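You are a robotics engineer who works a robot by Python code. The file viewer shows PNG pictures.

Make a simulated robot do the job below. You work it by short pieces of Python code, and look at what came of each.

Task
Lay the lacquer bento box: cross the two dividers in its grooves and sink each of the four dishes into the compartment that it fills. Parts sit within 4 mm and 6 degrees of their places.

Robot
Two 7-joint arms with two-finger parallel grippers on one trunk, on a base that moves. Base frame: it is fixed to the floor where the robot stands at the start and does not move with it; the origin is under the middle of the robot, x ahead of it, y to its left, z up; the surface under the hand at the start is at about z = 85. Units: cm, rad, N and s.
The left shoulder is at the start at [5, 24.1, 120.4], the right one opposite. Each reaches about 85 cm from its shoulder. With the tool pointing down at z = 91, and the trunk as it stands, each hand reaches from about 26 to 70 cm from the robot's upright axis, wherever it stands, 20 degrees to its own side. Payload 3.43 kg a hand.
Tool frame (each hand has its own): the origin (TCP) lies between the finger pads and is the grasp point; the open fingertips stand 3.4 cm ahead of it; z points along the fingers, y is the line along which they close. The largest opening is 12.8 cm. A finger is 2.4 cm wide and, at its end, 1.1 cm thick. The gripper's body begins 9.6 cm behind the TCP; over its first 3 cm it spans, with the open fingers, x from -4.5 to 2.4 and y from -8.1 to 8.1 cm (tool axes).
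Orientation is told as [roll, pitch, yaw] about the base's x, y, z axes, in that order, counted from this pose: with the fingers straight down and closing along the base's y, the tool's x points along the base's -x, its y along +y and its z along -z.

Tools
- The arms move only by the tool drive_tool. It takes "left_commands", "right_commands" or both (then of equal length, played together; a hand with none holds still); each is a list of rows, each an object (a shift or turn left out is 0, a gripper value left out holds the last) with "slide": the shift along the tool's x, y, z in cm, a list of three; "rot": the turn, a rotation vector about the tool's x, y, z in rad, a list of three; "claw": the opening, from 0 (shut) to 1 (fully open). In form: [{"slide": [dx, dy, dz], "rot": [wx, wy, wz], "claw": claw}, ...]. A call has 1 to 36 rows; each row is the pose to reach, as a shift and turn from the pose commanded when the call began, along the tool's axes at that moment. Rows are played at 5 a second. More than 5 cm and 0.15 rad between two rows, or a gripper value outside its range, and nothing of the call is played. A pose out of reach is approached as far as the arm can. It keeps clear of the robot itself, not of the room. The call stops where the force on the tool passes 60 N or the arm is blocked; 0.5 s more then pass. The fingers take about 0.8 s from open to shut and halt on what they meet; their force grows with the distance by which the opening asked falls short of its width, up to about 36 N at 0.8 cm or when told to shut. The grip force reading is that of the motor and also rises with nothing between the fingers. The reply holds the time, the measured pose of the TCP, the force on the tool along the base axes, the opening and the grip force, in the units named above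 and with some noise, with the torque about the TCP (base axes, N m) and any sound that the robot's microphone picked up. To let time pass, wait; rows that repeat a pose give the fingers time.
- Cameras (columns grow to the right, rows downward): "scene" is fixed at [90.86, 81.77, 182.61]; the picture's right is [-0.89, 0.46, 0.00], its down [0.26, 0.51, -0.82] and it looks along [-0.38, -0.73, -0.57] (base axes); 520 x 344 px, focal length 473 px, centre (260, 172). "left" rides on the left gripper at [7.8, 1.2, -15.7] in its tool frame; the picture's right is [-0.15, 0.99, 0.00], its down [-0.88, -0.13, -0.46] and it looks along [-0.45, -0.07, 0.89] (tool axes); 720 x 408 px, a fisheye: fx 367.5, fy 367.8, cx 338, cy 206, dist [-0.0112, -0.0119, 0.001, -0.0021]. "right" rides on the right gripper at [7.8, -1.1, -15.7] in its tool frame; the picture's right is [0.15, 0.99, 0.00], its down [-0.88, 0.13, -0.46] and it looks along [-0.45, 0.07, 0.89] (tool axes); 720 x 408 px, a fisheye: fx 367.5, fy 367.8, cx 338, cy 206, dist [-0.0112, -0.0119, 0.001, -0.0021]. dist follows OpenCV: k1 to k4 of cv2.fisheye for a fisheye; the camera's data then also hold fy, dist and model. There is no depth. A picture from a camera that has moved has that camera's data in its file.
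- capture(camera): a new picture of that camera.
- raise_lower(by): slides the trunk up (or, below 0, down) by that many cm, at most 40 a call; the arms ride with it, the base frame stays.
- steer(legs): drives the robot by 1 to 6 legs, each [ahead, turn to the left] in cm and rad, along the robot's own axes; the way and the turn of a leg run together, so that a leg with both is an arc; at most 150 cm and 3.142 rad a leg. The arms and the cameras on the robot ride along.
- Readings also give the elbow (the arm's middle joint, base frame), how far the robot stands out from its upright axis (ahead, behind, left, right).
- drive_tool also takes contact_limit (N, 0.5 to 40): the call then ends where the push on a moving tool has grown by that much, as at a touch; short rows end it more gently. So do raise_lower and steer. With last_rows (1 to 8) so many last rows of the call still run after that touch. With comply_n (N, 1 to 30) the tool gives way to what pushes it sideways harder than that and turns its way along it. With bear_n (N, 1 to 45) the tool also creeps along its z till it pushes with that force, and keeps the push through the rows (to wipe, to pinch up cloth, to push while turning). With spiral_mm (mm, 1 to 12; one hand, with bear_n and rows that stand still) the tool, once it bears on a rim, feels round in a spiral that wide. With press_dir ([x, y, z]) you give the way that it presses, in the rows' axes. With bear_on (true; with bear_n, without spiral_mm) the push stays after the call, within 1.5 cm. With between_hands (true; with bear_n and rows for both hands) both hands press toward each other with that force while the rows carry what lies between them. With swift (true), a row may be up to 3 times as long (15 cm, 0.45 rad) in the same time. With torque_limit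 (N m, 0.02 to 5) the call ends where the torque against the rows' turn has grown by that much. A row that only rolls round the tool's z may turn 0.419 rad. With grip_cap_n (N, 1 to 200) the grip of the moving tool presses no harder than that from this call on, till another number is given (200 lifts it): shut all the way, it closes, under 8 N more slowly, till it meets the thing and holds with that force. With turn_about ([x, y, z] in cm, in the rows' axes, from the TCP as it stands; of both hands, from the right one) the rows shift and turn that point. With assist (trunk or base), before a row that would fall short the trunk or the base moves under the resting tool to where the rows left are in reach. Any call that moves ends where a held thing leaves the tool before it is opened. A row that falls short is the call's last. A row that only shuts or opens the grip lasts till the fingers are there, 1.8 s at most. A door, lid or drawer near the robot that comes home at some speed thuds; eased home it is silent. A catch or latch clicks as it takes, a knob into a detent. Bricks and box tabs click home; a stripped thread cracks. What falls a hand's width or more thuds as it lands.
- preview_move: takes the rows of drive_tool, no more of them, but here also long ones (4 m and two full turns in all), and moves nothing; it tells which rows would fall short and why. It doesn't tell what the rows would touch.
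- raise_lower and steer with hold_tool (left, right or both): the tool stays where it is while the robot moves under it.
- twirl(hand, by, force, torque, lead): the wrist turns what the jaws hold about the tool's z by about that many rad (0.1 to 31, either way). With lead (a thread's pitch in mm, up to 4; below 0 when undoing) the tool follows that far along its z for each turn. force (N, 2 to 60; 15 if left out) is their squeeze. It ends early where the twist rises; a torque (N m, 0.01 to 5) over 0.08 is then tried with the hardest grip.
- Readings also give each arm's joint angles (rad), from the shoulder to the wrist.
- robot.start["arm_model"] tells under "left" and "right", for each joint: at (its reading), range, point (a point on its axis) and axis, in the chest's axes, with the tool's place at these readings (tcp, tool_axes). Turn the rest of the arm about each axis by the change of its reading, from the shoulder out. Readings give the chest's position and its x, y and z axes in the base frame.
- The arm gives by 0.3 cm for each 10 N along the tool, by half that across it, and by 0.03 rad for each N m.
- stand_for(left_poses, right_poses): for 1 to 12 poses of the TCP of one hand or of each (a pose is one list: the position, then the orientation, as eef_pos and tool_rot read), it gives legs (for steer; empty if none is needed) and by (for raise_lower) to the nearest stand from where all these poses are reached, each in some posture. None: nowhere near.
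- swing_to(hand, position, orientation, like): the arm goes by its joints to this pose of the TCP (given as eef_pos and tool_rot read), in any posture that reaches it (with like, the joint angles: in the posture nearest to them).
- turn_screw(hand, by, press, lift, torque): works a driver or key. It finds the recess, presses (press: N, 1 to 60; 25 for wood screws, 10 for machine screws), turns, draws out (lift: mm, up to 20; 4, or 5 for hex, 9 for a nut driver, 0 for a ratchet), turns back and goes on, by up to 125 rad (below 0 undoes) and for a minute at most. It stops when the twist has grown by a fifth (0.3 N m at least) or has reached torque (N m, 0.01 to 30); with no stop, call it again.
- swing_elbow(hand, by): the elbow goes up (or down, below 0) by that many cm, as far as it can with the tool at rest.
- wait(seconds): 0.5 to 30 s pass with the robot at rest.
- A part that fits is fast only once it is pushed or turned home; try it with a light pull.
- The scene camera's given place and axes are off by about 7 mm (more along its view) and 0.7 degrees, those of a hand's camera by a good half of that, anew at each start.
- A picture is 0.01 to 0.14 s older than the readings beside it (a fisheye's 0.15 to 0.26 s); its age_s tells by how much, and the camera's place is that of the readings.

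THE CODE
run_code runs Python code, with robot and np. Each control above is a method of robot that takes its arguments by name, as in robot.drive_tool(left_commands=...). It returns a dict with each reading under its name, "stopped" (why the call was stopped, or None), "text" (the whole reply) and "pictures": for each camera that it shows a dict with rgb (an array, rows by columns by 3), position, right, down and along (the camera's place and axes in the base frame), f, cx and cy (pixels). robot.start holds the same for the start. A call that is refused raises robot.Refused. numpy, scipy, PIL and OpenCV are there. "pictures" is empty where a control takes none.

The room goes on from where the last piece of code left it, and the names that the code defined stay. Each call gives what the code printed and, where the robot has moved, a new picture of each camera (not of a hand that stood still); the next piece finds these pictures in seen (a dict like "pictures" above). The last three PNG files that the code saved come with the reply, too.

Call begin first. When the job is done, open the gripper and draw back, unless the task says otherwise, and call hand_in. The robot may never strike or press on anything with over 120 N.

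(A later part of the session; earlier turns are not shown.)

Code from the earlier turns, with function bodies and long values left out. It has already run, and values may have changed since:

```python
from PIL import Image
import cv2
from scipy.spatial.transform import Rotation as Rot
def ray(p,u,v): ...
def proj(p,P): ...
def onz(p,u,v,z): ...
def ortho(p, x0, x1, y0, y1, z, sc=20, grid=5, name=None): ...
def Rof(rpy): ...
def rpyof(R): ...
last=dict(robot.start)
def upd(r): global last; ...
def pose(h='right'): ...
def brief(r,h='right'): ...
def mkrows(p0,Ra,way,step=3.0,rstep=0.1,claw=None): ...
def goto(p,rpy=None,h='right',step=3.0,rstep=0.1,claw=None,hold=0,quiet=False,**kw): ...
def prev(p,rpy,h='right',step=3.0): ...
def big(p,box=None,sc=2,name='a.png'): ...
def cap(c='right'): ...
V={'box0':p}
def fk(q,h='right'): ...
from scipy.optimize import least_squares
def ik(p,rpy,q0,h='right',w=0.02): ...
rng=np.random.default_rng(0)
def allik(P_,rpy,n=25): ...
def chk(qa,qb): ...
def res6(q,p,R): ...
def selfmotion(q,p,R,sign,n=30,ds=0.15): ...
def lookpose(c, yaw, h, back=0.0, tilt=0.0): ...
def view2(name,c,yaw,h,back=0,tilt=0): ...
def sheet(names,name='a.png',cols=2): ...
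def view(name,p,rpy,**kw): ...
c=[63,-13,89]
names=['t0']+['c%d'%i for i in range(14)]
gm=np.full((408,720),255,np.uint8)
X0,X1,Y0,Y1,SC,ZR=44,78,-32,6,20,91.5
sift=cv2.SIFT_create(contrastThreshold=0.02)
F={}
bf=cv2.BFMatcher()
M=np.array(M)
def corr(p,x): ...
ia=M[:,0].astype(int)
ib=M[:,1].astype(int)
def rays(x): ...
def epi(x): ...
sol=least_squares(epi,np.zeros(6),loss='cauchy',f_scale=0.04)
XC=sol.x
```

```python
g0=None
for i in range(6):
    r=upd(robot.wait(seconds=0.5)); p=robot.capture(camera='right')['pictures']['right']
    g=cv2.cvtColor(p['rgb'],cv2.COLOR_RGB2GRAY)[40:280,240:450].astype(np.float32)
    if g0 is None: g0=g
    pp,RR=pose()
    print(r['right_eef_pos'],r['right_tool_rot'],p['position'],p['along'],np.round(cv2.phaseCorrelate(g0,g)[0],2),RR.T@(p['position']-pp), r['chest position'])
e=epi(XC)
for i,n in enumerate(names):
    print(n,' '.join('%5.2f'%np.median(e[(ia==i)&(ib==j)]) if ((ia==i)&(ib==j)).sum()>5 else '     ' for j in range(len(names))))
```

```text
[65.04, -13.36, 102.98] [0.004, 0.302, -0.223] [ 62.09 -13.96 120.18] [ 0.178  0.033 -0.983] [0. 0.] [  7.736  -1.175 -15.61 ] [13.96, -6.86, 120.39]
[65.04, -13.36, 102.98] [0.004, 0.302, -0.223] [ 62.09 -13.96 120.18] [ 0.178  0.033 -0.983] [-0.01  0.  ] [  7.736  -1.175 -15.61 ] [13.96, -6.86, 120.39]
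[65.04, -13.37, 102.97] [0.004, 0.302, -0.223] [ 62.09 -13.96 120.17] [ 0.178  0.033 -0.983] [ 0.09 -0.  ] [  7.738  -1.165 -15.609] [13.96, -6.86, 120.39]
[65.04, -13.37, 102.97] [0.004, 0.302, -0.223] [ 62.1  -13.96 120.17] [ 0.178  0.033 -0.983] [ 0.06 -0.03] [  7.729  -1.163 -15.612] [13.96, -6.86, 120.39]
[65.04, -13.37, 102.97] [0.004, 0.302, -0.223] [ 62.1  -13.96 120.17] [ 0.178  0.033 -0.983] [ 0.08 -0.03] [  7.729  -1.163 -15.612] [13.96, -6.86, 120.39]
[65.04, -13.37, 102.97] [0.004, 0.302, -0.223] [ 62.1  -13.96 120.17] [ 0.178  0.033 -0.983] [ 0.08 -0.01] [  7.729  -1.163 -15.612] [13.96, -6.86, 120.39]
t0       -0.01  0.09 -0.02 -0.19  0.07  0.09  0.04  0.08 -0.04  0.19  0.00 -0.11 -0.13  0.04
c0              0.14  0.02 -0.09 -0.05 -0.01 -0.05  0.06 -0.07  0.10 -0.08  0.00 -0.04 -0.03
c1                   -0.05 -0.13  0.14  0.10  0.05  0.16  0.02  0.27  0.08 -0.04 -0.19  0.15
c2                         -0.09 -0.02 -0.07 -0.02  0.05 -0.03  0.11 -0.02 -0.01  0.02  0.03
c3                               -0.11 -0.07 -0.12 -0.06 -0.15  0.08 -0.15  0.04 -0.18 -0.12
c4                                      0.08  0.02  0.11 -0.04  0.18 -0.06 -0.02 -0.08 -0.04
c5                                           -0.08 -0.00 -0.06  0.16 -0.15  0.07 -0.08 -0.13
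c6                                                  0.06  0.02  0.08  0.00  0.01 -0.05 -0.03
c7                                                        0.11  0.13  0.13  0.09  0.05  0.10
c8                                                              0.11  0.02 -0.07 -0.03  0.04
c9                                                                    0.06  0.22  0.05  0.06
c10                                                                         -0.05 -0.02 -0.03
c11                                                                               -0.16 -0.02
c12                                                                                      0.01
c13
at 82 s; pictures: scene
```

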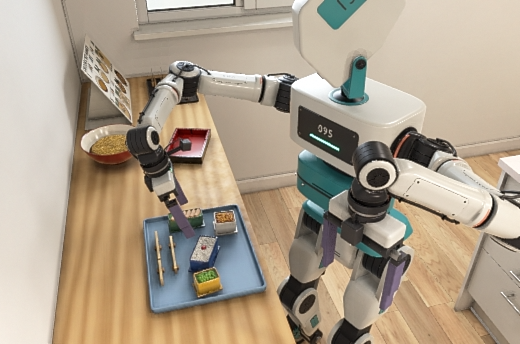

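```python
MOUNT=np.array([7.735,-1.168,-15.61])
sub=rng.choice(len(M),3000,replace=False); M_all=M.copy(); M=M[sub]; ia=M[:,0].astype(int);ib=M[:,1].astype(int)
def pert(p,d):
    # small world-frame shift and turn about the wrist
    Rr=Rot.from_rotvec(d[3:]).as_matrix(); w=p['tcp'][0]-p['tcp'][1][:,2]*23.6
    return dict(p,position=w+Rr@(p['position']-w)+d[:3],right=Rr@p['right'],down=Rr@p['down'],along=Rr@p['along'])
def build(z):
    ps=[]
    for i,n in enumerate(names):
        p=pert(corr(V[n],z[:6]),z[9+6*i:15+6*i]); p['f']=p['f']*(1+z[6]);p['fy']=p['fy']*(1+z[6]);p['cx']=p['cx']+z[7];p['cy']=p['cy']+z[8]; ps.append(p)
    return ps
def epi2(z):
    ps=build(z); C=np.array([p['position'] for p in ps]); da=np.zeros((len(M),3));db=da.copy()
    for i,p in enumerate(ps):
        k=ia==i
        if k.any(): da[k]=ray(p,M[k,2],M[k,3])
        k=ib==i
        if k.any(): db[k]=ray(p,M[k,4],M[k,5])
    n=np.cross(da,db); n/=np.linalg.norm(n,axis=1,keepdims=True)
    return ((C[ib]-C[ia])*n).sum(1)
def solve(sf):
    sig=np.r_[[.3]*3,[.006]*3,sf,sf*300,sf*300,np.tile([.08]*3+[.003]*3,len(names))]
    def f(y):
        e=epi2(y*sig)/0.03
        return np.r_[np.sign(e)*np.sqrt(np.log1p(e*e))*0.6,y]
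    s=least_squares(f,np.zeros(len(sig)),max_nfev=25)
    z=s.x*sig; sd=np.sqrt(np.diag(np.linalg.inv(s.jac.T@s.jac)))*sig
    print('mount',z[:3],np.degrees(z[3:6]),z[6:9],'med',np.median(abs(epi2(z)))); print('sd',sd[:3],np.degrees(sd[3:6]),sd[6:9])
    return z
z1=solve(1e-5); z2=solve(0.01)
for i,n in enumerate(names): print(n,z1[9+6*i:12+6*i],z1[12+6*i:15+6*i]*1000)
```

```text
mount [-0.428 -0.247  0.737] [-0.389  0.144  0.29 ] [ 0.  0. -0.] med 0.021529891529986998
sd [0.039 0.071 0.22 ] [0.076 0.094 0.155] [0.    0.003 0.003]
mount [-0.44  -0.273  0.63 ] [-0.557  0.203  0.263] [0.016 0.106 1.701] med 0.020970507586481873
sd [0.039 0.073 0.223] [0.16  0.179 0.16 ] [0.005 1.041 1.223]
t0 [0.082 0.028 0.01 ] [ 1.012 -1.972 -0.76 ]
c0 [-0.026 -0.043  0.048] [-0.215  0.783  0.072]
c1 [0.051 0.019 0.094] [ 0.789 -1.483 -1.074]
c2 [-0.002  0.03   0.005] [-0.673  0.946  0.369]
c3 [ 0.066 -0.027 -0.006] [-2.482 -1.594  0.465]
c4 [ 0.004 -0.008  0.027] [ 0.691 -0.891 -0.236]
c5 [ 0.049  0.016 -0.017] [-1.748 -0.579 -0.055]
c6 [-0.006 -0.    -0.04 ] [ 1.046 -0.099 -0.666]
c7 [ 0.    -0.005 -0.061] [-1.451 -0.058  0.236]
c8 [0.013 0.009 0.002] [ 1.068 -1.017 -0.47 ]
c9 [-0.045  0.048 -0.089] [1.637 0.735 2.321]
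c10 [-0.073  0.025 -0.009] [0.788 1.563 0.328]
c11 [-0.036 -0.007  0.09 ] [ 0.517 -0.539 -1.278]
c12 [-0.038 -0.047 -0.143] [0.076 1.499 1.877]
c13 [-0.041 -0.037  0.09 ] [-0.325  2.071 -1.667]
at 82 s; pictures: none, as the robot has not moved
```

```python
XC=z1[:6].copy()
def C(n): return corr(V[n] if isinstance(n,str) else n,XC)
def overlay(p,lines,box,sc=4,pts=()):
    im=np.array(Image.fromarray(p['rgb']).crop(box).resize((int((box[2]-box[0])*sc),int((box[3]-box[1])*sc)),Image.BICUBIC))
    tr=lambda uv:((uv-np.array(box[:2])+PO)*sc-0.5)
    for L,col in lines:
        L=np.array(L,float); LL=np.concatenate([np.linspace(L[i],L[i+1],10) for i in range(len(L)-1)])
        cv2.polylines(im,[np.round(tr(proj(p,LL))*16).astype(np.int32)],False,col,1,cv2.LINE_AA,4)
    for q,col in pts:
        cv2.circle(im,tuple(int(a) for a in np.round(tr(proj(p,q)))),3,col,-1)
    return im
PO=0.5
def fing(p,w):
    t,R=p['tcp']; out=[]
    for s_ in (-1,1):
        out.append([t+R@np.array(a) for a in [(-1.2,s_*w/2,-3),(-1.2,s_*w/2,3.4),(1.2,s_*w/2,3.4),(1.2,s_*w/2,-3)]])
    return out
p=V['c4'];p2=C('c4')
L=fing(p,12.79)
a=overlay(p,[(l,(255,0,0)) for l in L],(150,110,540,270),3.5); b=overlay(p2,[(l,(0,255,0)) for l in L],(150,110,540,270),3.5)
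Image.fromarray(np.vstack([a,b])).save('a.png')
```

```text
at 82 s; pictures: a.png
```

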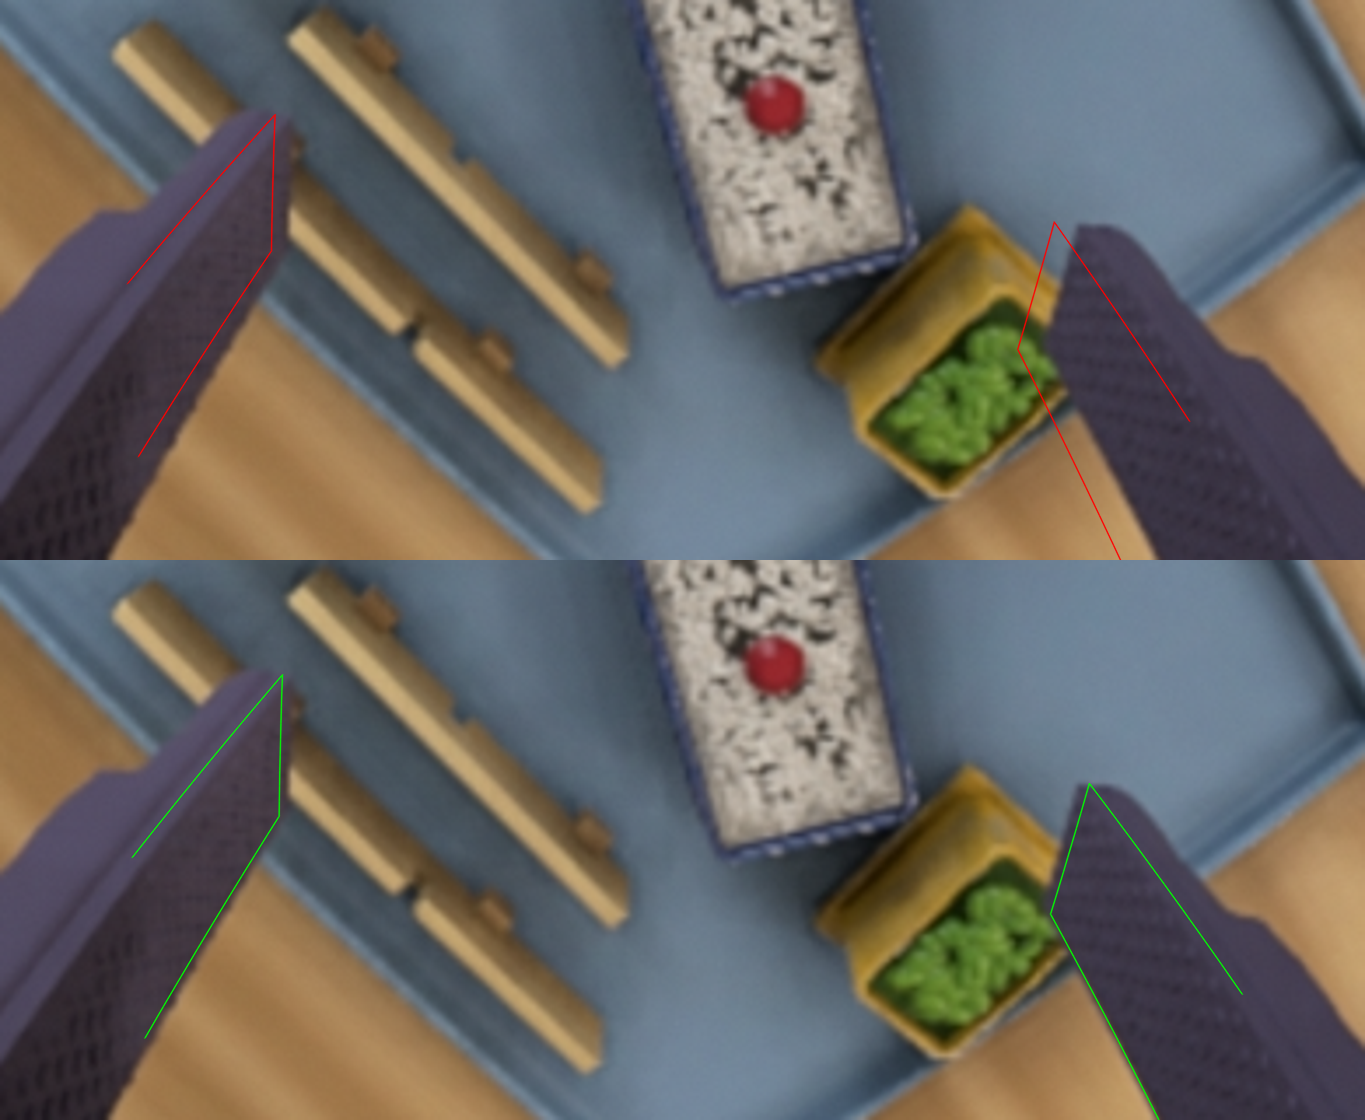

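```python
def fres(x):
    p=corr(V['c4'],x); t,R=p['tcp']
    uv=proj(p,np.array([t+R@[0,-6.39,3.4],t+R@[0,6.39,3.4]]))
    ob=np.array([[290.5,183],[1064,287]])/3.5+[149.5,109.5]
    return ((uv-ob)/[0.6,1.5]).ravel()
sig=np.r_[[.3]*3,[.006]*3,1e-5,1e-3,1e-3,np.tile([.08]*3+[.003]*3,len(names))]
def f(y):
    e=epi2(y*sig)/0.03
    return np.r_[np.sign(e)*np.sqrt(np.log1p(e*e))*0.6,y,fres((y*sig)[:6])]
s3=least_squares(f,z1/sig,max_nfev=25); z3=s3.x*sig
print(z3[:3],np.degrees(z3[3:6]),np.median(abs(epi2(z3))),fres(z3[:6]))
XC=z3[:6].copy()
PS=dict(zip(names,build(z3)))
ca=np.array([PS[names[i]]['position'] for i in ia]); cb=np.array([PS[names[i]]['position'] for i in ib])
da=np.array([ray(PS[names[i]],m[2],m[3]) for i,m in zip(ia,M)]); db=np.array([ray(PS[names[i]],m[4],m[5]) for i,m in zip(ib,M)])
n=np.cross(da,db); t=(np.cross(cb-ca,db)*n).sum(1)/(n*n).sum(1); X=ca+da*t[:,None]
ok=(np.linalg.norm(n,axis=1)>.25)&(abs(epi2(z3))<.04)
for nm,c_ in dict(rice=(61,-9.5),white=(51,-20),green=(60.5,-26),yel=(63.5,-1)).items():
    k=ok&(np.linalg.norm(X[:,:2]-c_,axis=1)<3.5); print(nm,k.sum(),np.percentile(X[k,2],[10,50,90]) if k.any() else '')
def crops(ns,box,z,sc,name,cols=3,grid=1):
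    ims=[ortho(PS[n] if n in PS else C(n),*box,z,sc,grid=grid) for n in ns]
    while len(ims)%cols: ims.append(ims[0]*0)
    Image.fromarray(np.vstack([np.hstack(ims[i:i+cols]) for i in range(0,len(ims),cols)])).save(name)
crops(['c0','c13','c8','c5'],(64,76,-27,-4),88.3,34,'a.png',2,grid=2)
```

```text
[-0.455 -0.164  0.367] [-0.391  0.146  0.249] 0.02174819371944746 [-0.738  0.206  0.099 -0.184]
rice 801 [90.322 90.423 90.523]
white 283 [90.334 90.565 90.758]
green 18 [90.416 90.603 90.732]
yel 191 [90.34  90.497 90.667]
at 82 s; pictures: a.png
```

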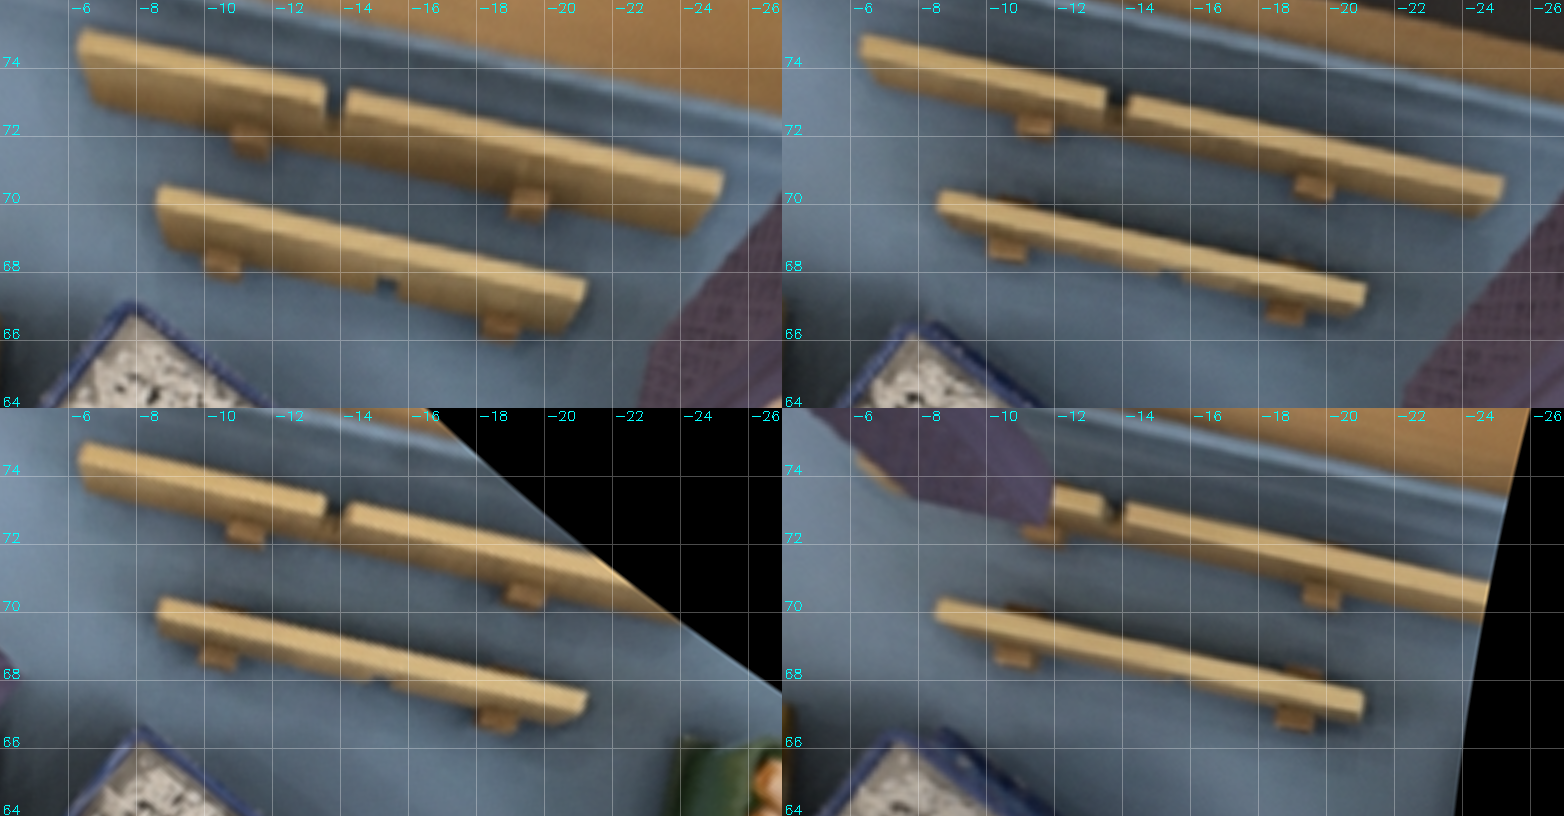

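```python
def G(n): return n if isinstance(n,dict) else (PS[n] if n in PS else C(n))
def plane(p,O,ex,ey,a0,a1,b0,b1,sc=40,grid=1,lines=(),gain=1.0):
    # picture: right = ex, up = ey
    O,ex,ey=[np.array(v,float) for v in (O,ex,ey)]
    A=a0+(np.arange(int((a1-a0)*sc))+.5)/sc; B=b1-(np.arange(int((b1-b0)*sc))+.5)/sc
    W=O+A[None,:,None]*ex+B[:,None,None]*ey
    uv=proj(p,W).astype(np.float32)
    o=cv2.remap(np.ascontiguousarray(p['rgb']),uv[...,0],uv[...,1],cv2.INTER_CUBIC)
    if gain!=1: o=(255*(o/255.)**(1/gain)).astype(np.uint8)
    if grid:
        o2=o.copy()
        for a in np.arange(np.ceil(a0/grid)*grid,a1,grid):
            c=int(round((a-a0)*sc-.5)); cv2.line(o2,(c,0),(c,o.shape[0]),(255,255,255),1)
            for im in (o,o2): cv2.putText(im,'%g'%a,(c+2,11),0,.38,(0,255,255),1)
        for b in np.arange(np.ceil(b0/grid)*grid,b1,grid):
            r=int(round((b1-b)*sc-.5)); cv2.line(o2,(0,r),(o.shape[1],r),(255,255,255),1)
            for im in (o,o2): cv2.putText(im,'%g'%b,(2,r-2),0,.38,(0,255,255),1)
        o=cv2.addWeighted(o,.8,o2,.2,0)
    for L,col in lines:
        L=np.array(L,float); q=np.c_[(L[:,0]-a0)*sc-.5,(b1-L[:,1])*sc-.5]
        cv2.polylines(o,[np.round(q*16).astype(np.int32)],False,col,1,cv2.LINE_AA,4)
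    return o
def tile(ims,cols,name):
    ims=list(ims)
    while len(ims)%cols: ims.append(ims[0]*0)
    Image.fromarray(np.vstack([np.hstack(ims[i:i+cols]) for i in range(0,len(ims),cols)])).save(name)
def axes(th): return np.array([np.cos(th),np.sin(th),0]),np.array([-np.sin(th),np.cos(th),0])
U,Vv=axes(-0.222); Z=np.array([0,0,1.])
O=np.array([72.6,-15.75,88.6])
tile([plane(G(n),O,-Vv,U,-11,11,-6,2,36) for n in ['c0','c13','c8','c5','c11','c12','c2','c10']],2,'a.png')
O2=np.array([72.6,-15.75,0])
tile([plane(G(n),O2-U*d,-Vv,Z,-11,11,84.5,90,60) for n,d in [('c11',.3),('c3',.3),('c11',4.3)]],1,'b.png')
```

```text
at 82 s; pictures: a.png, b.png
```

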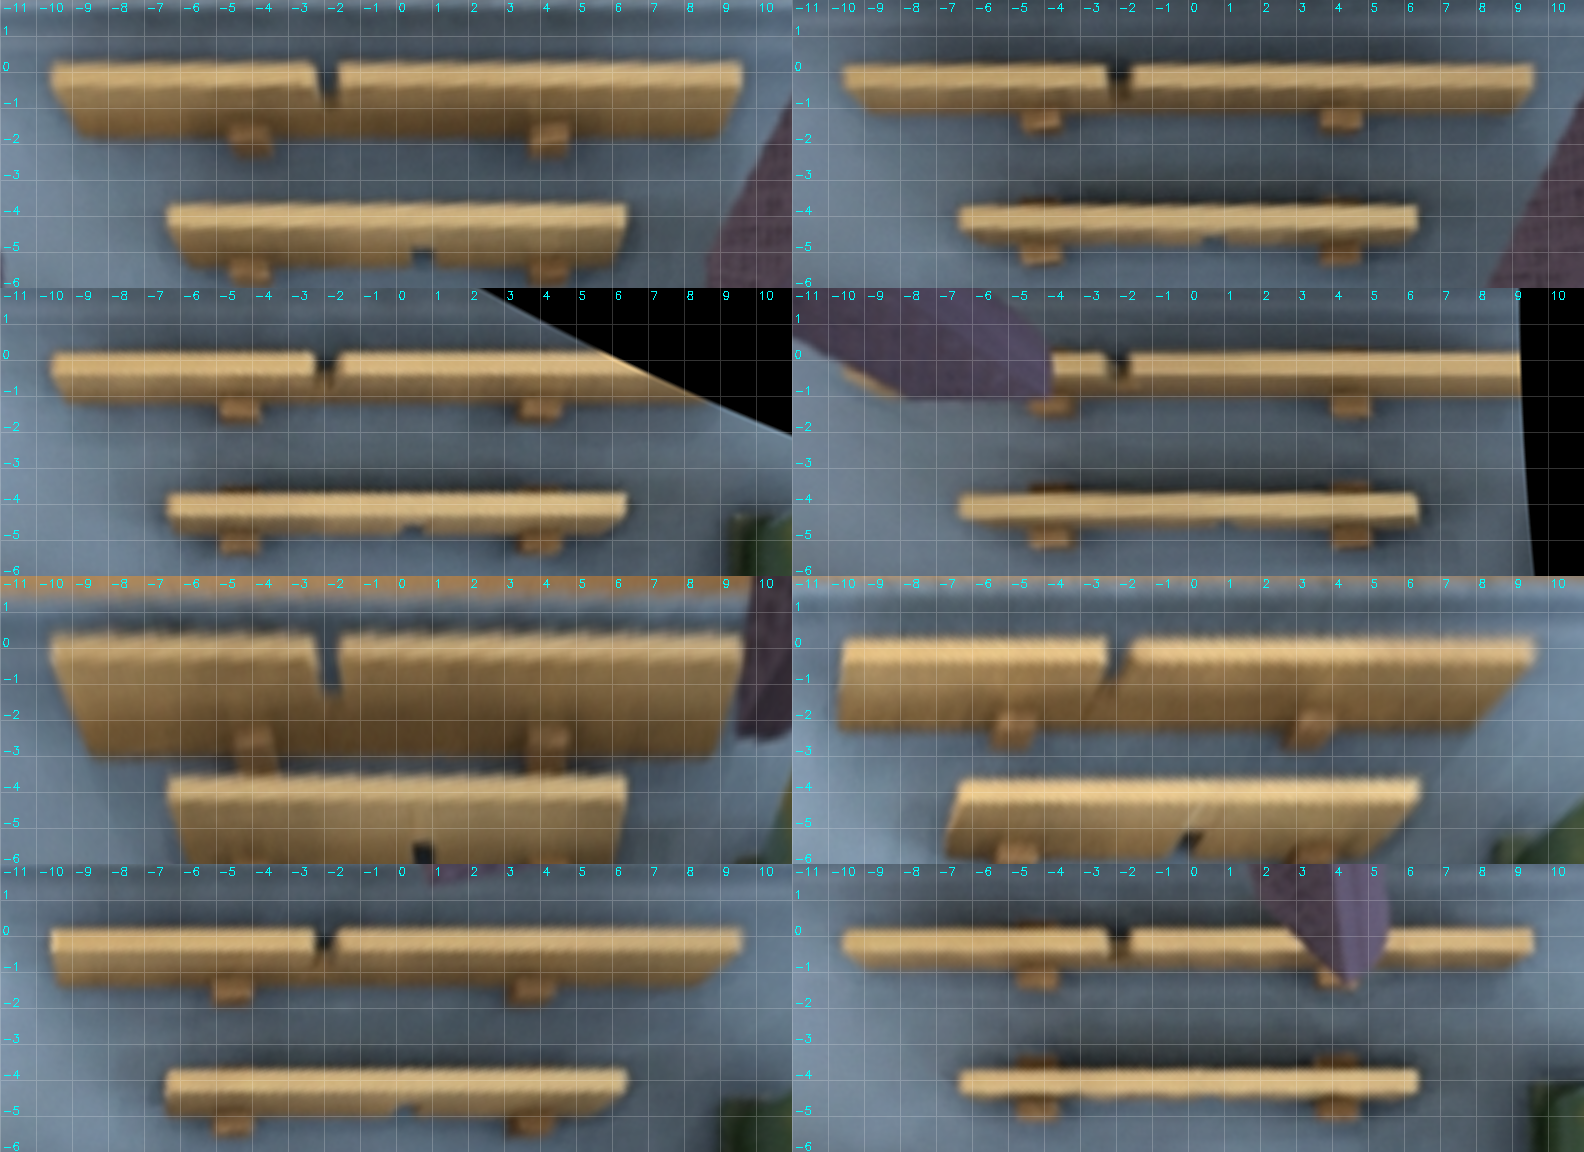

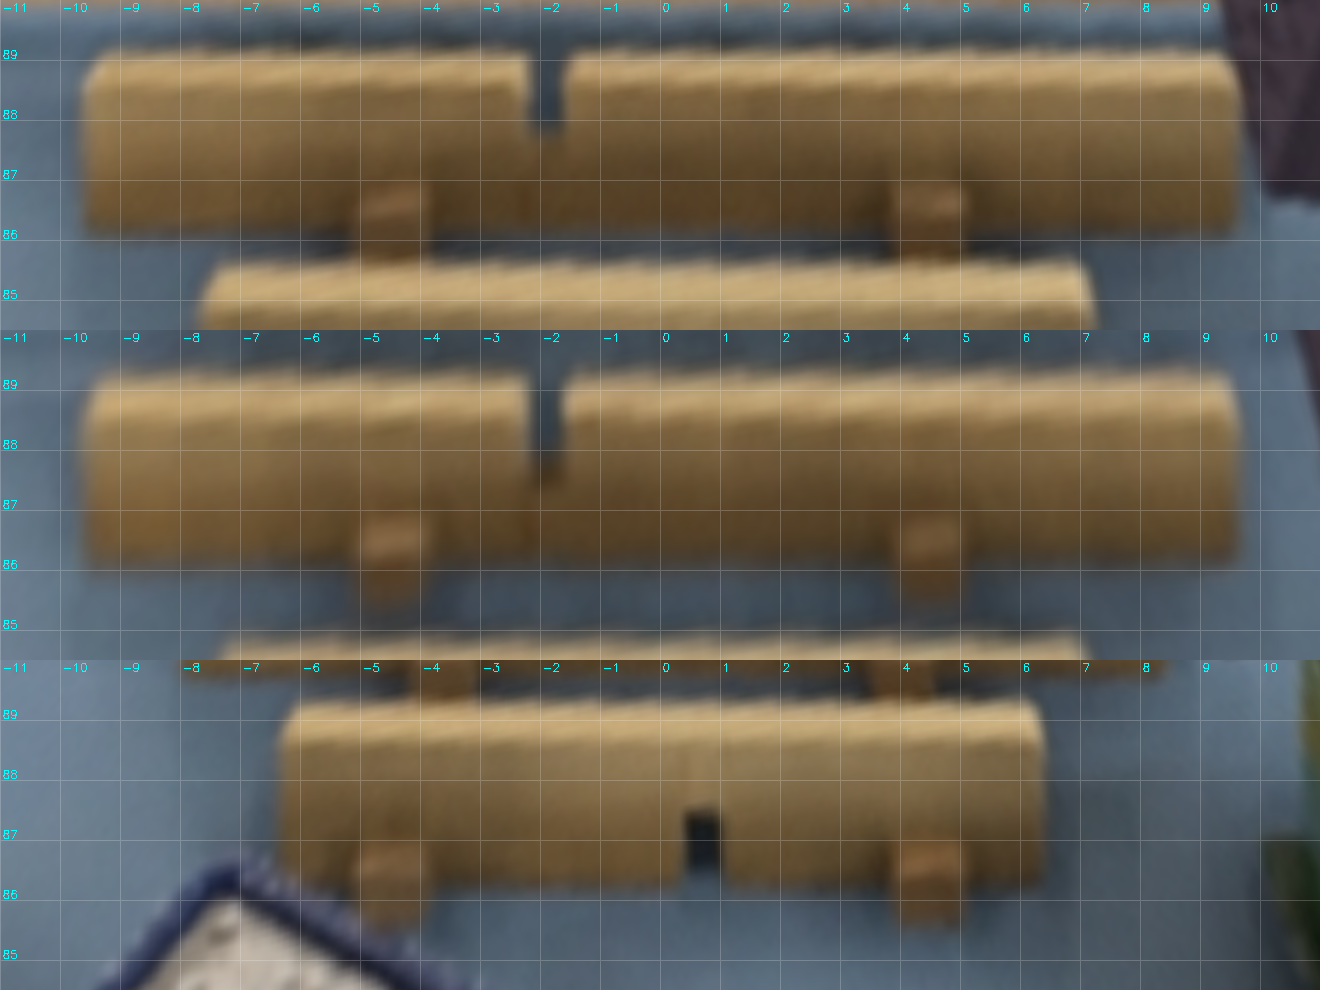

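```python
goto([58,-35,106],[0,0,-0.4])
cb_=[44.7,-68.4,88]
for i,(yaw,h,back,tilt) in enumerate([(-0.55,12,-1,0),(-0.55,12,0,-0.4),(-1.3,14,0,0),(-2.12,15,0,0.0),(0.2,14,0,0),(1.02,15,0,0),(1.8,14,0,0),(2.59,12,-1,0)]):
    if i==4: goto([44.7,-68.4,103],[0,0,-0.9])
    view2('b%d'%i,cb_,yaw,h,back,tilt); print(last['right_joint angles'])
sheet(['b%d'%i for i in range(8)])
```

```text
t 83.9 stop None pos [57.98, -35.07, 105.91] rot [-0.002, -0.001, -0.393] F [0.8, -0.5, 0.2] T [-0.03, -0.03, 0.01] w 12.79 gf 0.2
t 86.9 stop None pos [45.69, -68.95, 100.37] rot [0.004, 0.006, -0.556] F [0.9, 0.9, -0.2] T [-0.02, 0.02, -0.02] w 12.79 gf 0.0
[1.677, 2.094, -1.508, 1.611, 1.525, -1.73, 0.298]
t 88.7 stop None pos [40.84, -66.1, 99.07] rot [-0.001, -0.38, -0.547] F [0.0, 0.0, -0.3] T [0.02, -0.01, -0.03] w 12.79 gf 0.0
[1.95, 2.559, -1.569, 2.114, 1.29, -1.55, 0.288]
t 91.1 stop None pos [44.67, -68.29, 101.93] rot [-0.001, -0.004, -1.308] F [-0.5, -0.1, 0.4] T [-0.03, 0.05, 0.02] w 12.79 gf 0.0
[1.637, 2.124, -1.447, 1.655, 1.548, -1.752, 1.063]
t 93.4 stop None pos [44.61, -68.36, 103.08] rot [-0.002, -0.006, -2.119] F [-0.1, 0.1, -0.1] T [0.01, -0.02, 0.05] w 12.79 gf 0.1
[1.569, 2.124, -1.395, 1.648, 1.58, -1.747, 1.874]
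t 96.8 stop None pos [44.78, -68.41, 103.06] rot [0.004, 0.003, -0.899] F [-0.1, 0.3, 0.0] T [-0.02, 0.01, 0.02] w 12.79 gf 0.0
t 99.2 stop None pos [44.46, -68.33, 101.85] rot [-0.003, 0.002, 0.201] F [0.5, 0.9, -0.9] T [0.02, -0.04, -0.01] w 12.79 gf 0.1
[1.522, 2.131, -1.388, 1.651, 1.604, -1.71, -0.442]
t 101.5 stop None pos [44.88, -68.39, 103.13] rot [-0.001, 0.001, 1.022] F [-0.2, -0.2, 0.0] T [0.02, -0.03, -0.01] w 12.79 gf 0.2
[1.524, 2.117, -1.356, 1.634, 1.604, -1.744, -1.264]
t 103.7 stop None pos [44.61, -68.51, 102.02] rot [0.001, 0.0, 1.806] F [0.4, 0.2, -0.1] T [0.01, 0.01, -0.01] w 12.79 gf 0.0
[1.531, 2.128, -1.393, 1.641, 1.602, -1.712, -2.051]
t 106.1 stop None pos [44.02, -67.79, 100.03] rot [-0.004, -0.003, 2.592] F [-1.0, -0.2, 0.1] T [-0.03, -0.03, 0.02] w 12.79 gf 0.0
[1.562, 2.159, -1.47, 1.689, 1.59, -1.667, -2.824]
at 107 s; pictures: scene, right, a.png
```

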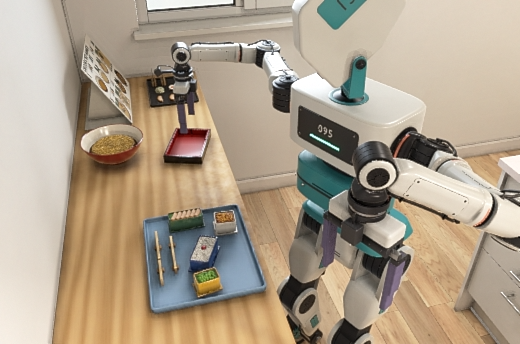

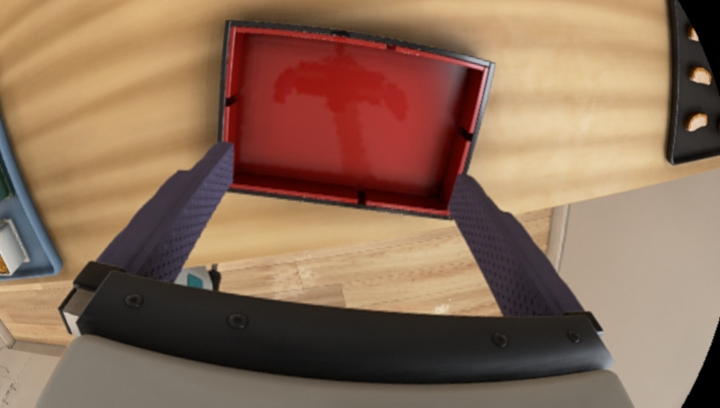

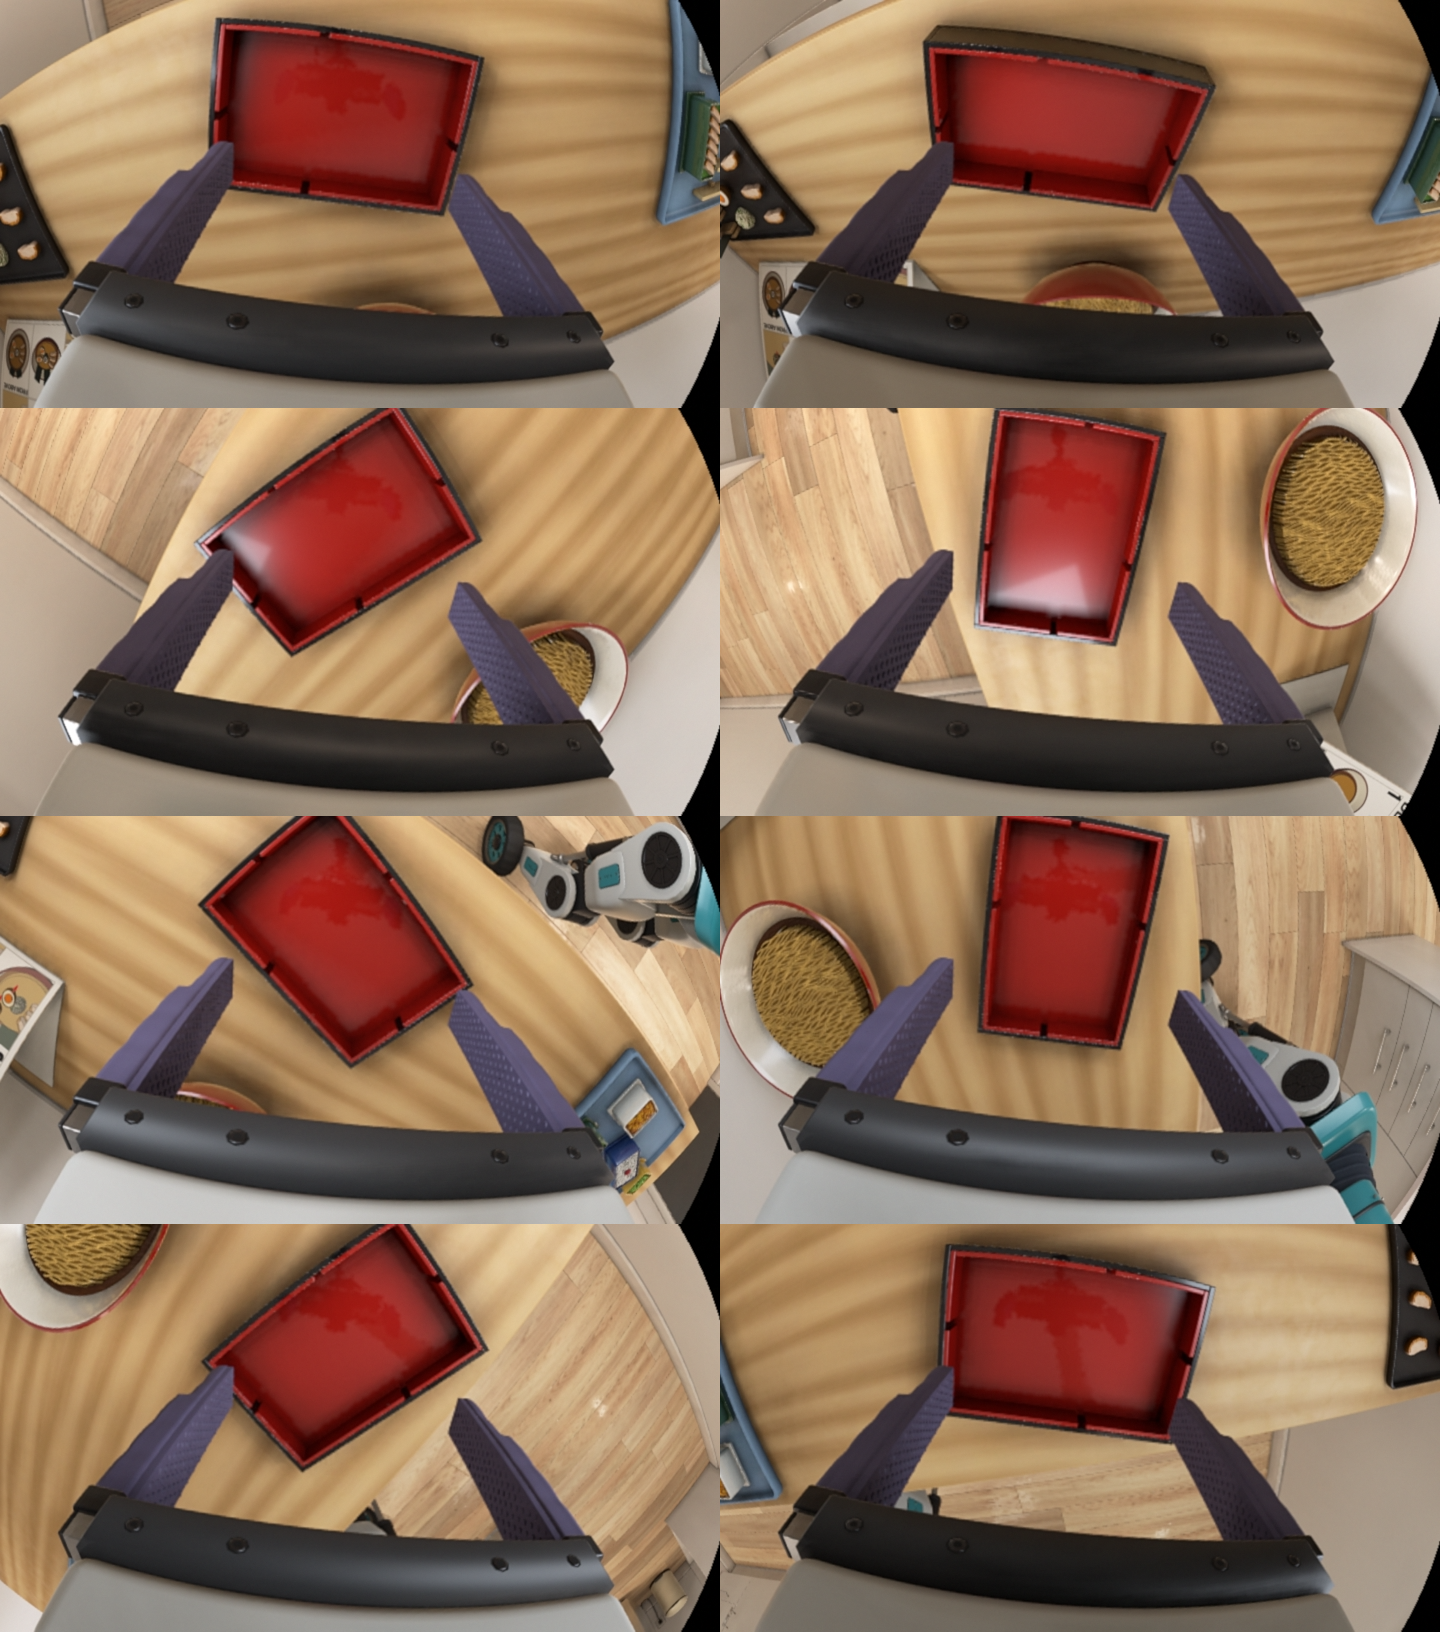

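```python
from scipy.ndimage import map_coordinates,gaussian_filter
def edge_meas(p,img,A,B,out,n=24,rng_=4,sign=1,mask=gm,minG=4,f0=0.08):
    # points along A-B; 'out' = 3D direction in which img rises (sign=1). returns fractions, measured uv, normals
    fs=np.linspace(f0,1-f0,n); W=A+fs[:,None]*(B-A); uv=proj(p,W); t=proj(p,W+(B-A)*.01)-uv; t/=np.linalg.norm(t,axis=1,keepdims=True)
    nn=np.c_[-t[:,1],t[:,0]]; nn*=np.sign(((proj(p,W+out*.1)-uv)*nn).sum(1))[:,None]
    s=np.arange(-rng_,rng_+.01,.1); res=[]
    for f_,u,v,tt in zip(fs,uv,nn,t):
        if not(5<u[0]<714 and 5<u[1]<402): continue
        if mask is not None and mask[int(u[1]),int(u[0])]==0: continue
        pr=0
        for k in (-1,0,1):
            q=u+s[:,None]*v+k*tt; pr=pr+map_coordinates(img,[q[:,1],q[:,0]],order=1)/3
        g=gaussian_filter(pr,5,order=1,mode='nearest')*10
        g=abs(g) if sign==0 else g*sign
        i=np.argmax(g)
        if g[i]>minG and 2<i<len(s)-3: res.append((f_,u+s[i]*v,v))
    return res
def rect(x,y,z,th,a,b):
    e1,e2=axes(th); c=np.array([x,y,z])
    P_=[c+e1*a/2*i+e2*b/2*j for i,j in [(1,-1),(1,1),(-1,1),(-1,-1)]]
    return [(P_[0],P_[1],e1),(P_[1],P_[2],e2),(P_[2],P_[3],-e1),(P_[3],P_[0],-e2)]
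def fitmodel(ps,model,x0,free,chan,sign=1,rngs=(5,3,2),sel=None,mask=gm,minG=4):
    x=np.array(x0,float); imgs=[chan(p['rgb'].astype(float)) for p in ps]
    for rg_ in rngs:
        ms=[]
        for p,im in zip(ps,imgs):
            for k,(A,B,o) in enumerate(model(*x)):
                if sel and not sel(p,k,A,B,o): continue
                r=edge_meas(p,im,A,B,o,rng_=rg_,sign=sign,mask=mask,minG=minG)
                if r: ms.append((p,k,np.array([a[0] for a in r]),np.array([a[1] for a in r]),np.array([a[2] for a in r])))
        def f(y):
            xx=x.copy();xx[free]=y; E=model(*xx)
            return np.concatenate([((proj(p,E[k][0]+fs[:,None]*(E[k][1]-E[k][0]))-uv)*nn).sum(1) for p,k,fs,uv,nn in ms]+[(y-x[free])*.05])
        s=least_squares(f,x[free],loss='soft_l1',f_scale=.3); x[free]=s.x
    return x,np.median(abs(s.fun)),len(s.fun)
green=lambda a:a[...,1]
def selbox(p,k,A,B,o): return (p['position']-A)@o<0.3
bn=['b%d'%i for i in range(8)]
BX,e,n=fitmodel([C(n) for n in bn],rect,[44.7,-68.4,88.3,-0.55,13.8,20.2],[0,1,2,3,4,5],green,sel=selbox,rngs=(8,4,2)); print(BX,e,n)
for n in bn: print(n,fitmodel([C(n)],rect,BX,[0,1,3],green,sel=selbox,rngs=(3,2)))
e1,e2=axes(BX[3])
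tile([plane(C(n),BX[:3],-e2,e1,-11,11,-8,8,36,gain=1.5) for n in ['b0','b3','b5','b7']],2,'a.png')
```

```text
[ 44.461 -68.688  88.57   -0.554  13.798  20.218] 0.6047851255381828 632
b0 (array([ 44.534, -68.759,  88.57 ,  -0.553,  13.798,  20.218]), np.float64(0.22500105924969993), 83)
b1 (array([ 44.198, -68.648,  88.57 ,  -0.554,  13.798,  20.218]), np.float64(0.6034025798121795), 59)
b2 (array([ 44.488, -68.661,  88.57 ,  -0.556,  13.798,  20.218]), np.float64(0.2915808232551428), 86)
b3 (array([ 44.577, -68.486,  88.57 ,  -0.556,  13.798,  20.218]), np.float64(0.19165532059524604), 81)
b4 (array([ 44.461, -68.665,  88.57 ,  -0.553,  13.798,  20.218]), np.float64(0.2207032169446006), 86)
b5 (array([ 44.364, -68.626,  88.57 ,  -0.555,  13.798,  20.218]), np.float64(0.10991651922554041), 83)
b6 (array([ 44.546, -68.685,  88.57 ,  -0.557,  13.798,  20.218]), np.float64(0.10922189728504378), 86)
b7 (array([ 44.354, -68.798,  88.57 ,  -0.552,  13.798,  20.218]), np.float64(0.25090540625133384), 77)
at 107 s; pictures: a.png
```

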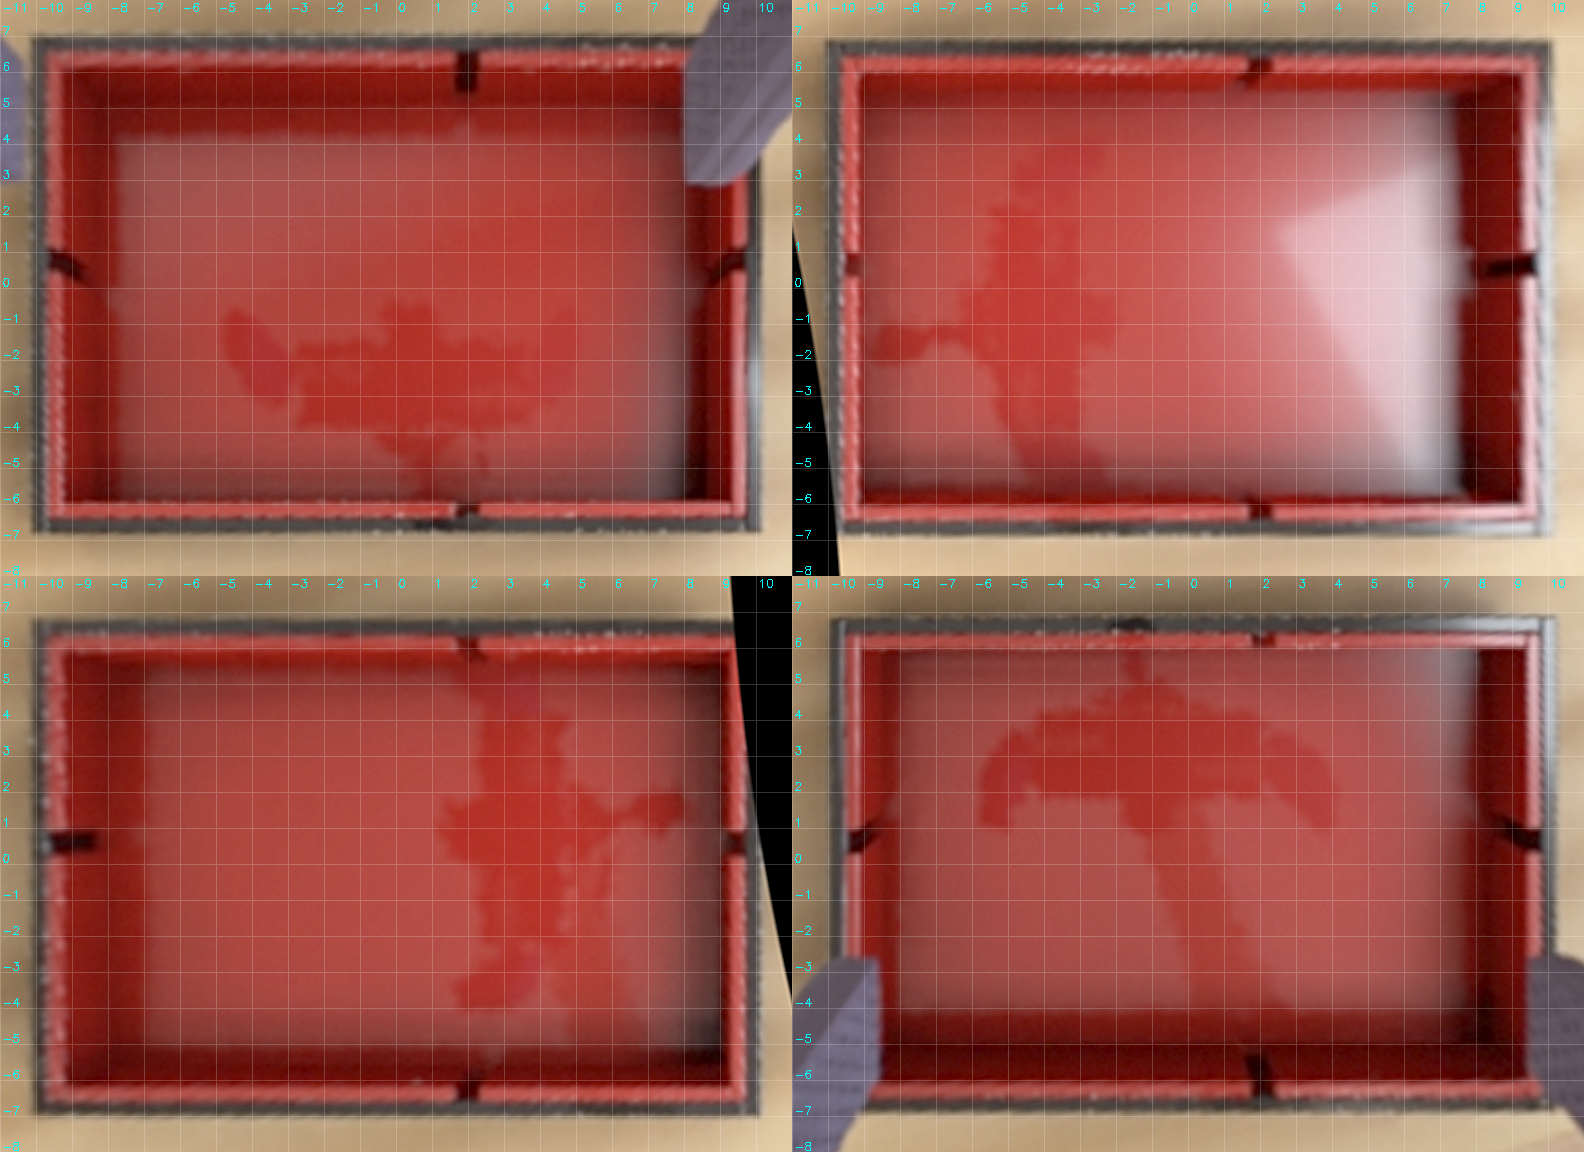

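```python
B0=np.array([BX[0],BX[1],0])
tile([plane(C('b0'),B0+e1*6.05,-e2,Z,-5,5,82,90,60,gain=2),plane(C('b1'),B0+e1*6.05,-e2,Z,-5,5,82,90,60,gain=2),
      plane(C('b3'),B0-e2*9.3,-e1,Z,-5,5,82,90,60,gain=2),plane(C('b5'),B0+e2*9.3,e1,Z,-5,5,82,90,60,gain=2),
      plane(C('b1'),B0-e1*6.9,-e2,Z,-12,-2,82,90,60,gain=2),plane(C('c7'),B0+e2*10.1,e1,Z,-8,2,82,90,60,gain=2)],2,'a.png')
```

```text
at 107 s; pictures: a.png
```

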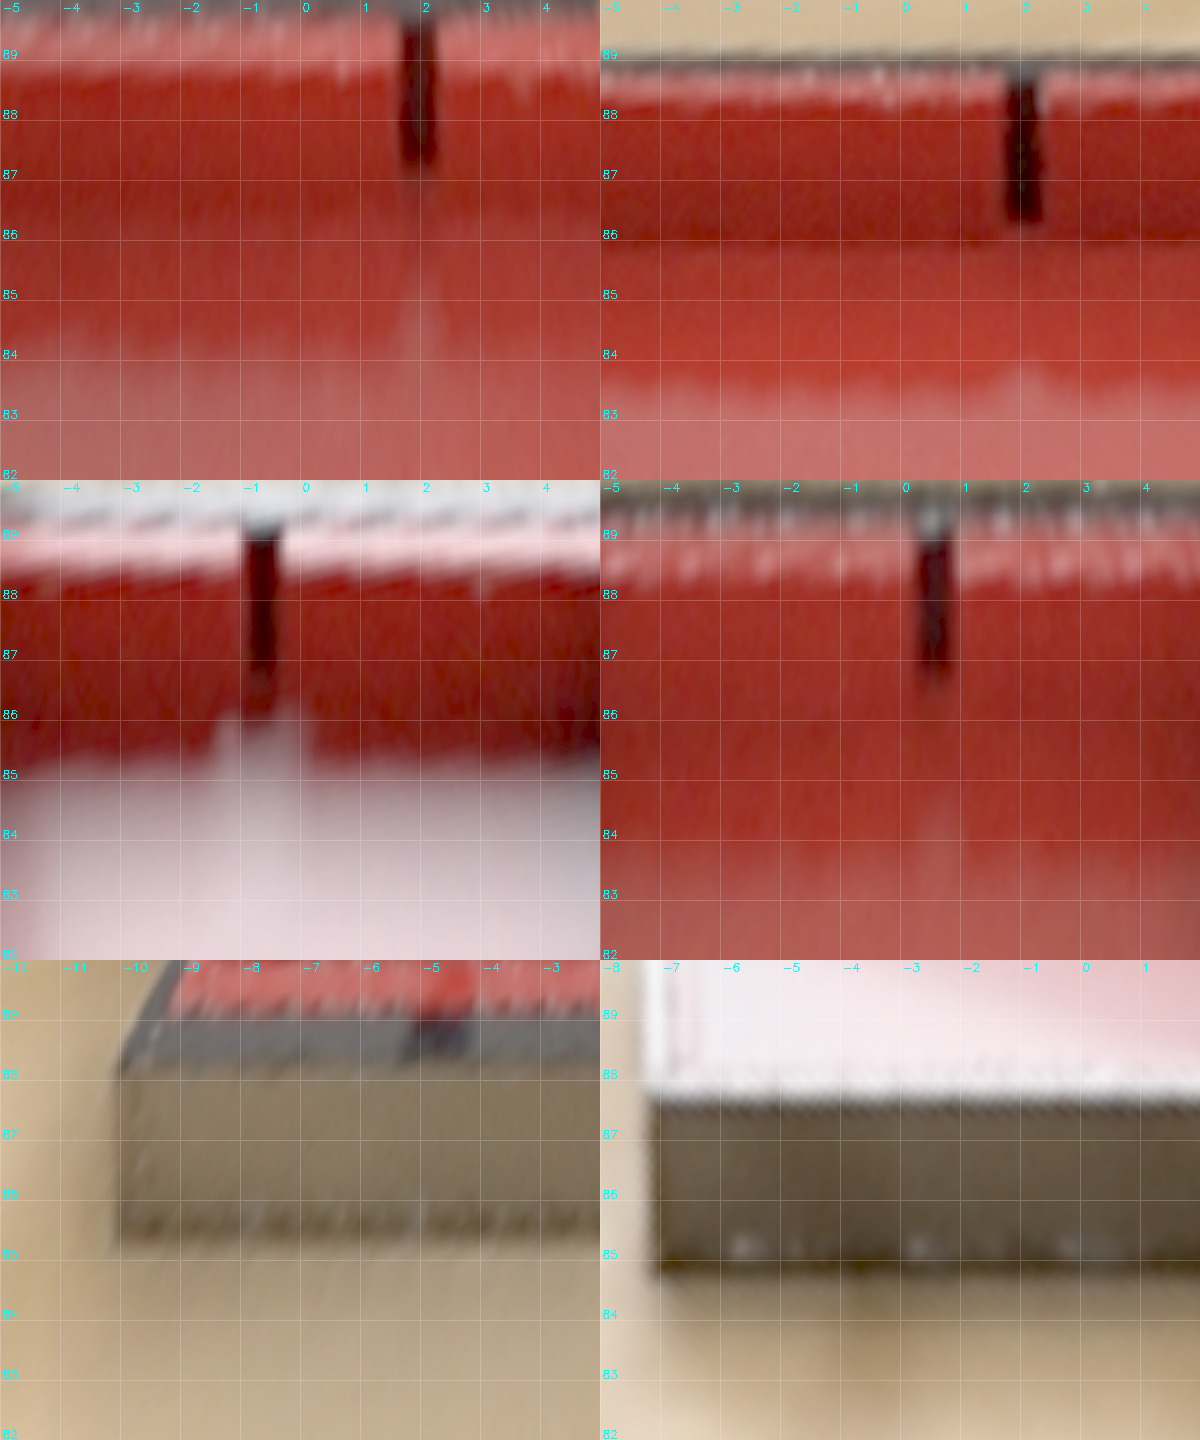

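```python
def snap(name=None):
    upd(robot.wait(seconds=0.5))
    r=robot.capture(camera='right')
    q=dict(r['pictures']['right']); q['tcp']=pose()
    if name: V[name]=q
    return corr(q,XC)
def err(p,R):
    p0,Ra=pose(); return np.linalg.norm(p0-p),np.linalg.norm(Rot.from_matrix(Ra.T@R).as_rotvec())
def settle(p,rpy,n=3,tol=0.04,rtol=0.003,**kw):
    R=rpy if np.shape(rpy)==(3,3) else Rof(rpy)
    for i in range(n):
        a,b=err(np.array(p),R)
        if a<tol and b<rtol: break
        goto(p,R,quiet=True,hold=1,**kw)
    brief(last)
goto([48,-55,106],[0,0,1.8])
goto([66,-22,104],[0,0,1.349],claw=0.19)
GL=O-0.07*U-1.2*Vv
goto([GL[0],GL[1],95.0],[0,0,1.349]); settle([GL[0],GL[1],95.0],[0,0,1.349])
p=snap('gl0')
print(last['right_joint angles'])
t,R=p['tcp']
tile([plane(p,[t[0],t[1],88.65],R[:,1],-R[:,0],-6,6,-10,6,50,lines=[([(0,-10),(0,6)],(255,0,0))])],1,'a.png')
```

```text
t 108.6 stop None pos [47.77, -55.08, 105.98] rot [0.001, 0.006, 1.794] F [-0.1, 0.0, 0.8] T [0.0, 0.05, 0.01] w 12.79 gf 0.0
t 111.6 stop None pos [65.91, -21.92, 104.4] rot [0.004, -0.007, 1.356] F [-0.5, 0.7, 0.4] T [0.0, 0.01, 0.0] w 2.46 gf 0.0
t 113.1 stop None pos [72.66, -16.99, 94.9] rot [-0.003, 0.002, 1.35] F [-0.3, -0.6, 0.8] T [0.03, -0.01, 0.03] w 2.46 gf 0.0
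t 114.5 stop None pos [72.26, -16.93, 95.01] rot [0.0, -0.002, 1.35] F [0.6, 0.0, 0.8] T [-0.01, 0.01, -0.02] w 2.46 gf 0.1
[1.398, 0.649, -1.353, 1.386, 1.417, -1.656, -0.401]
at 115 s; pictures: scene, right, a.png
```

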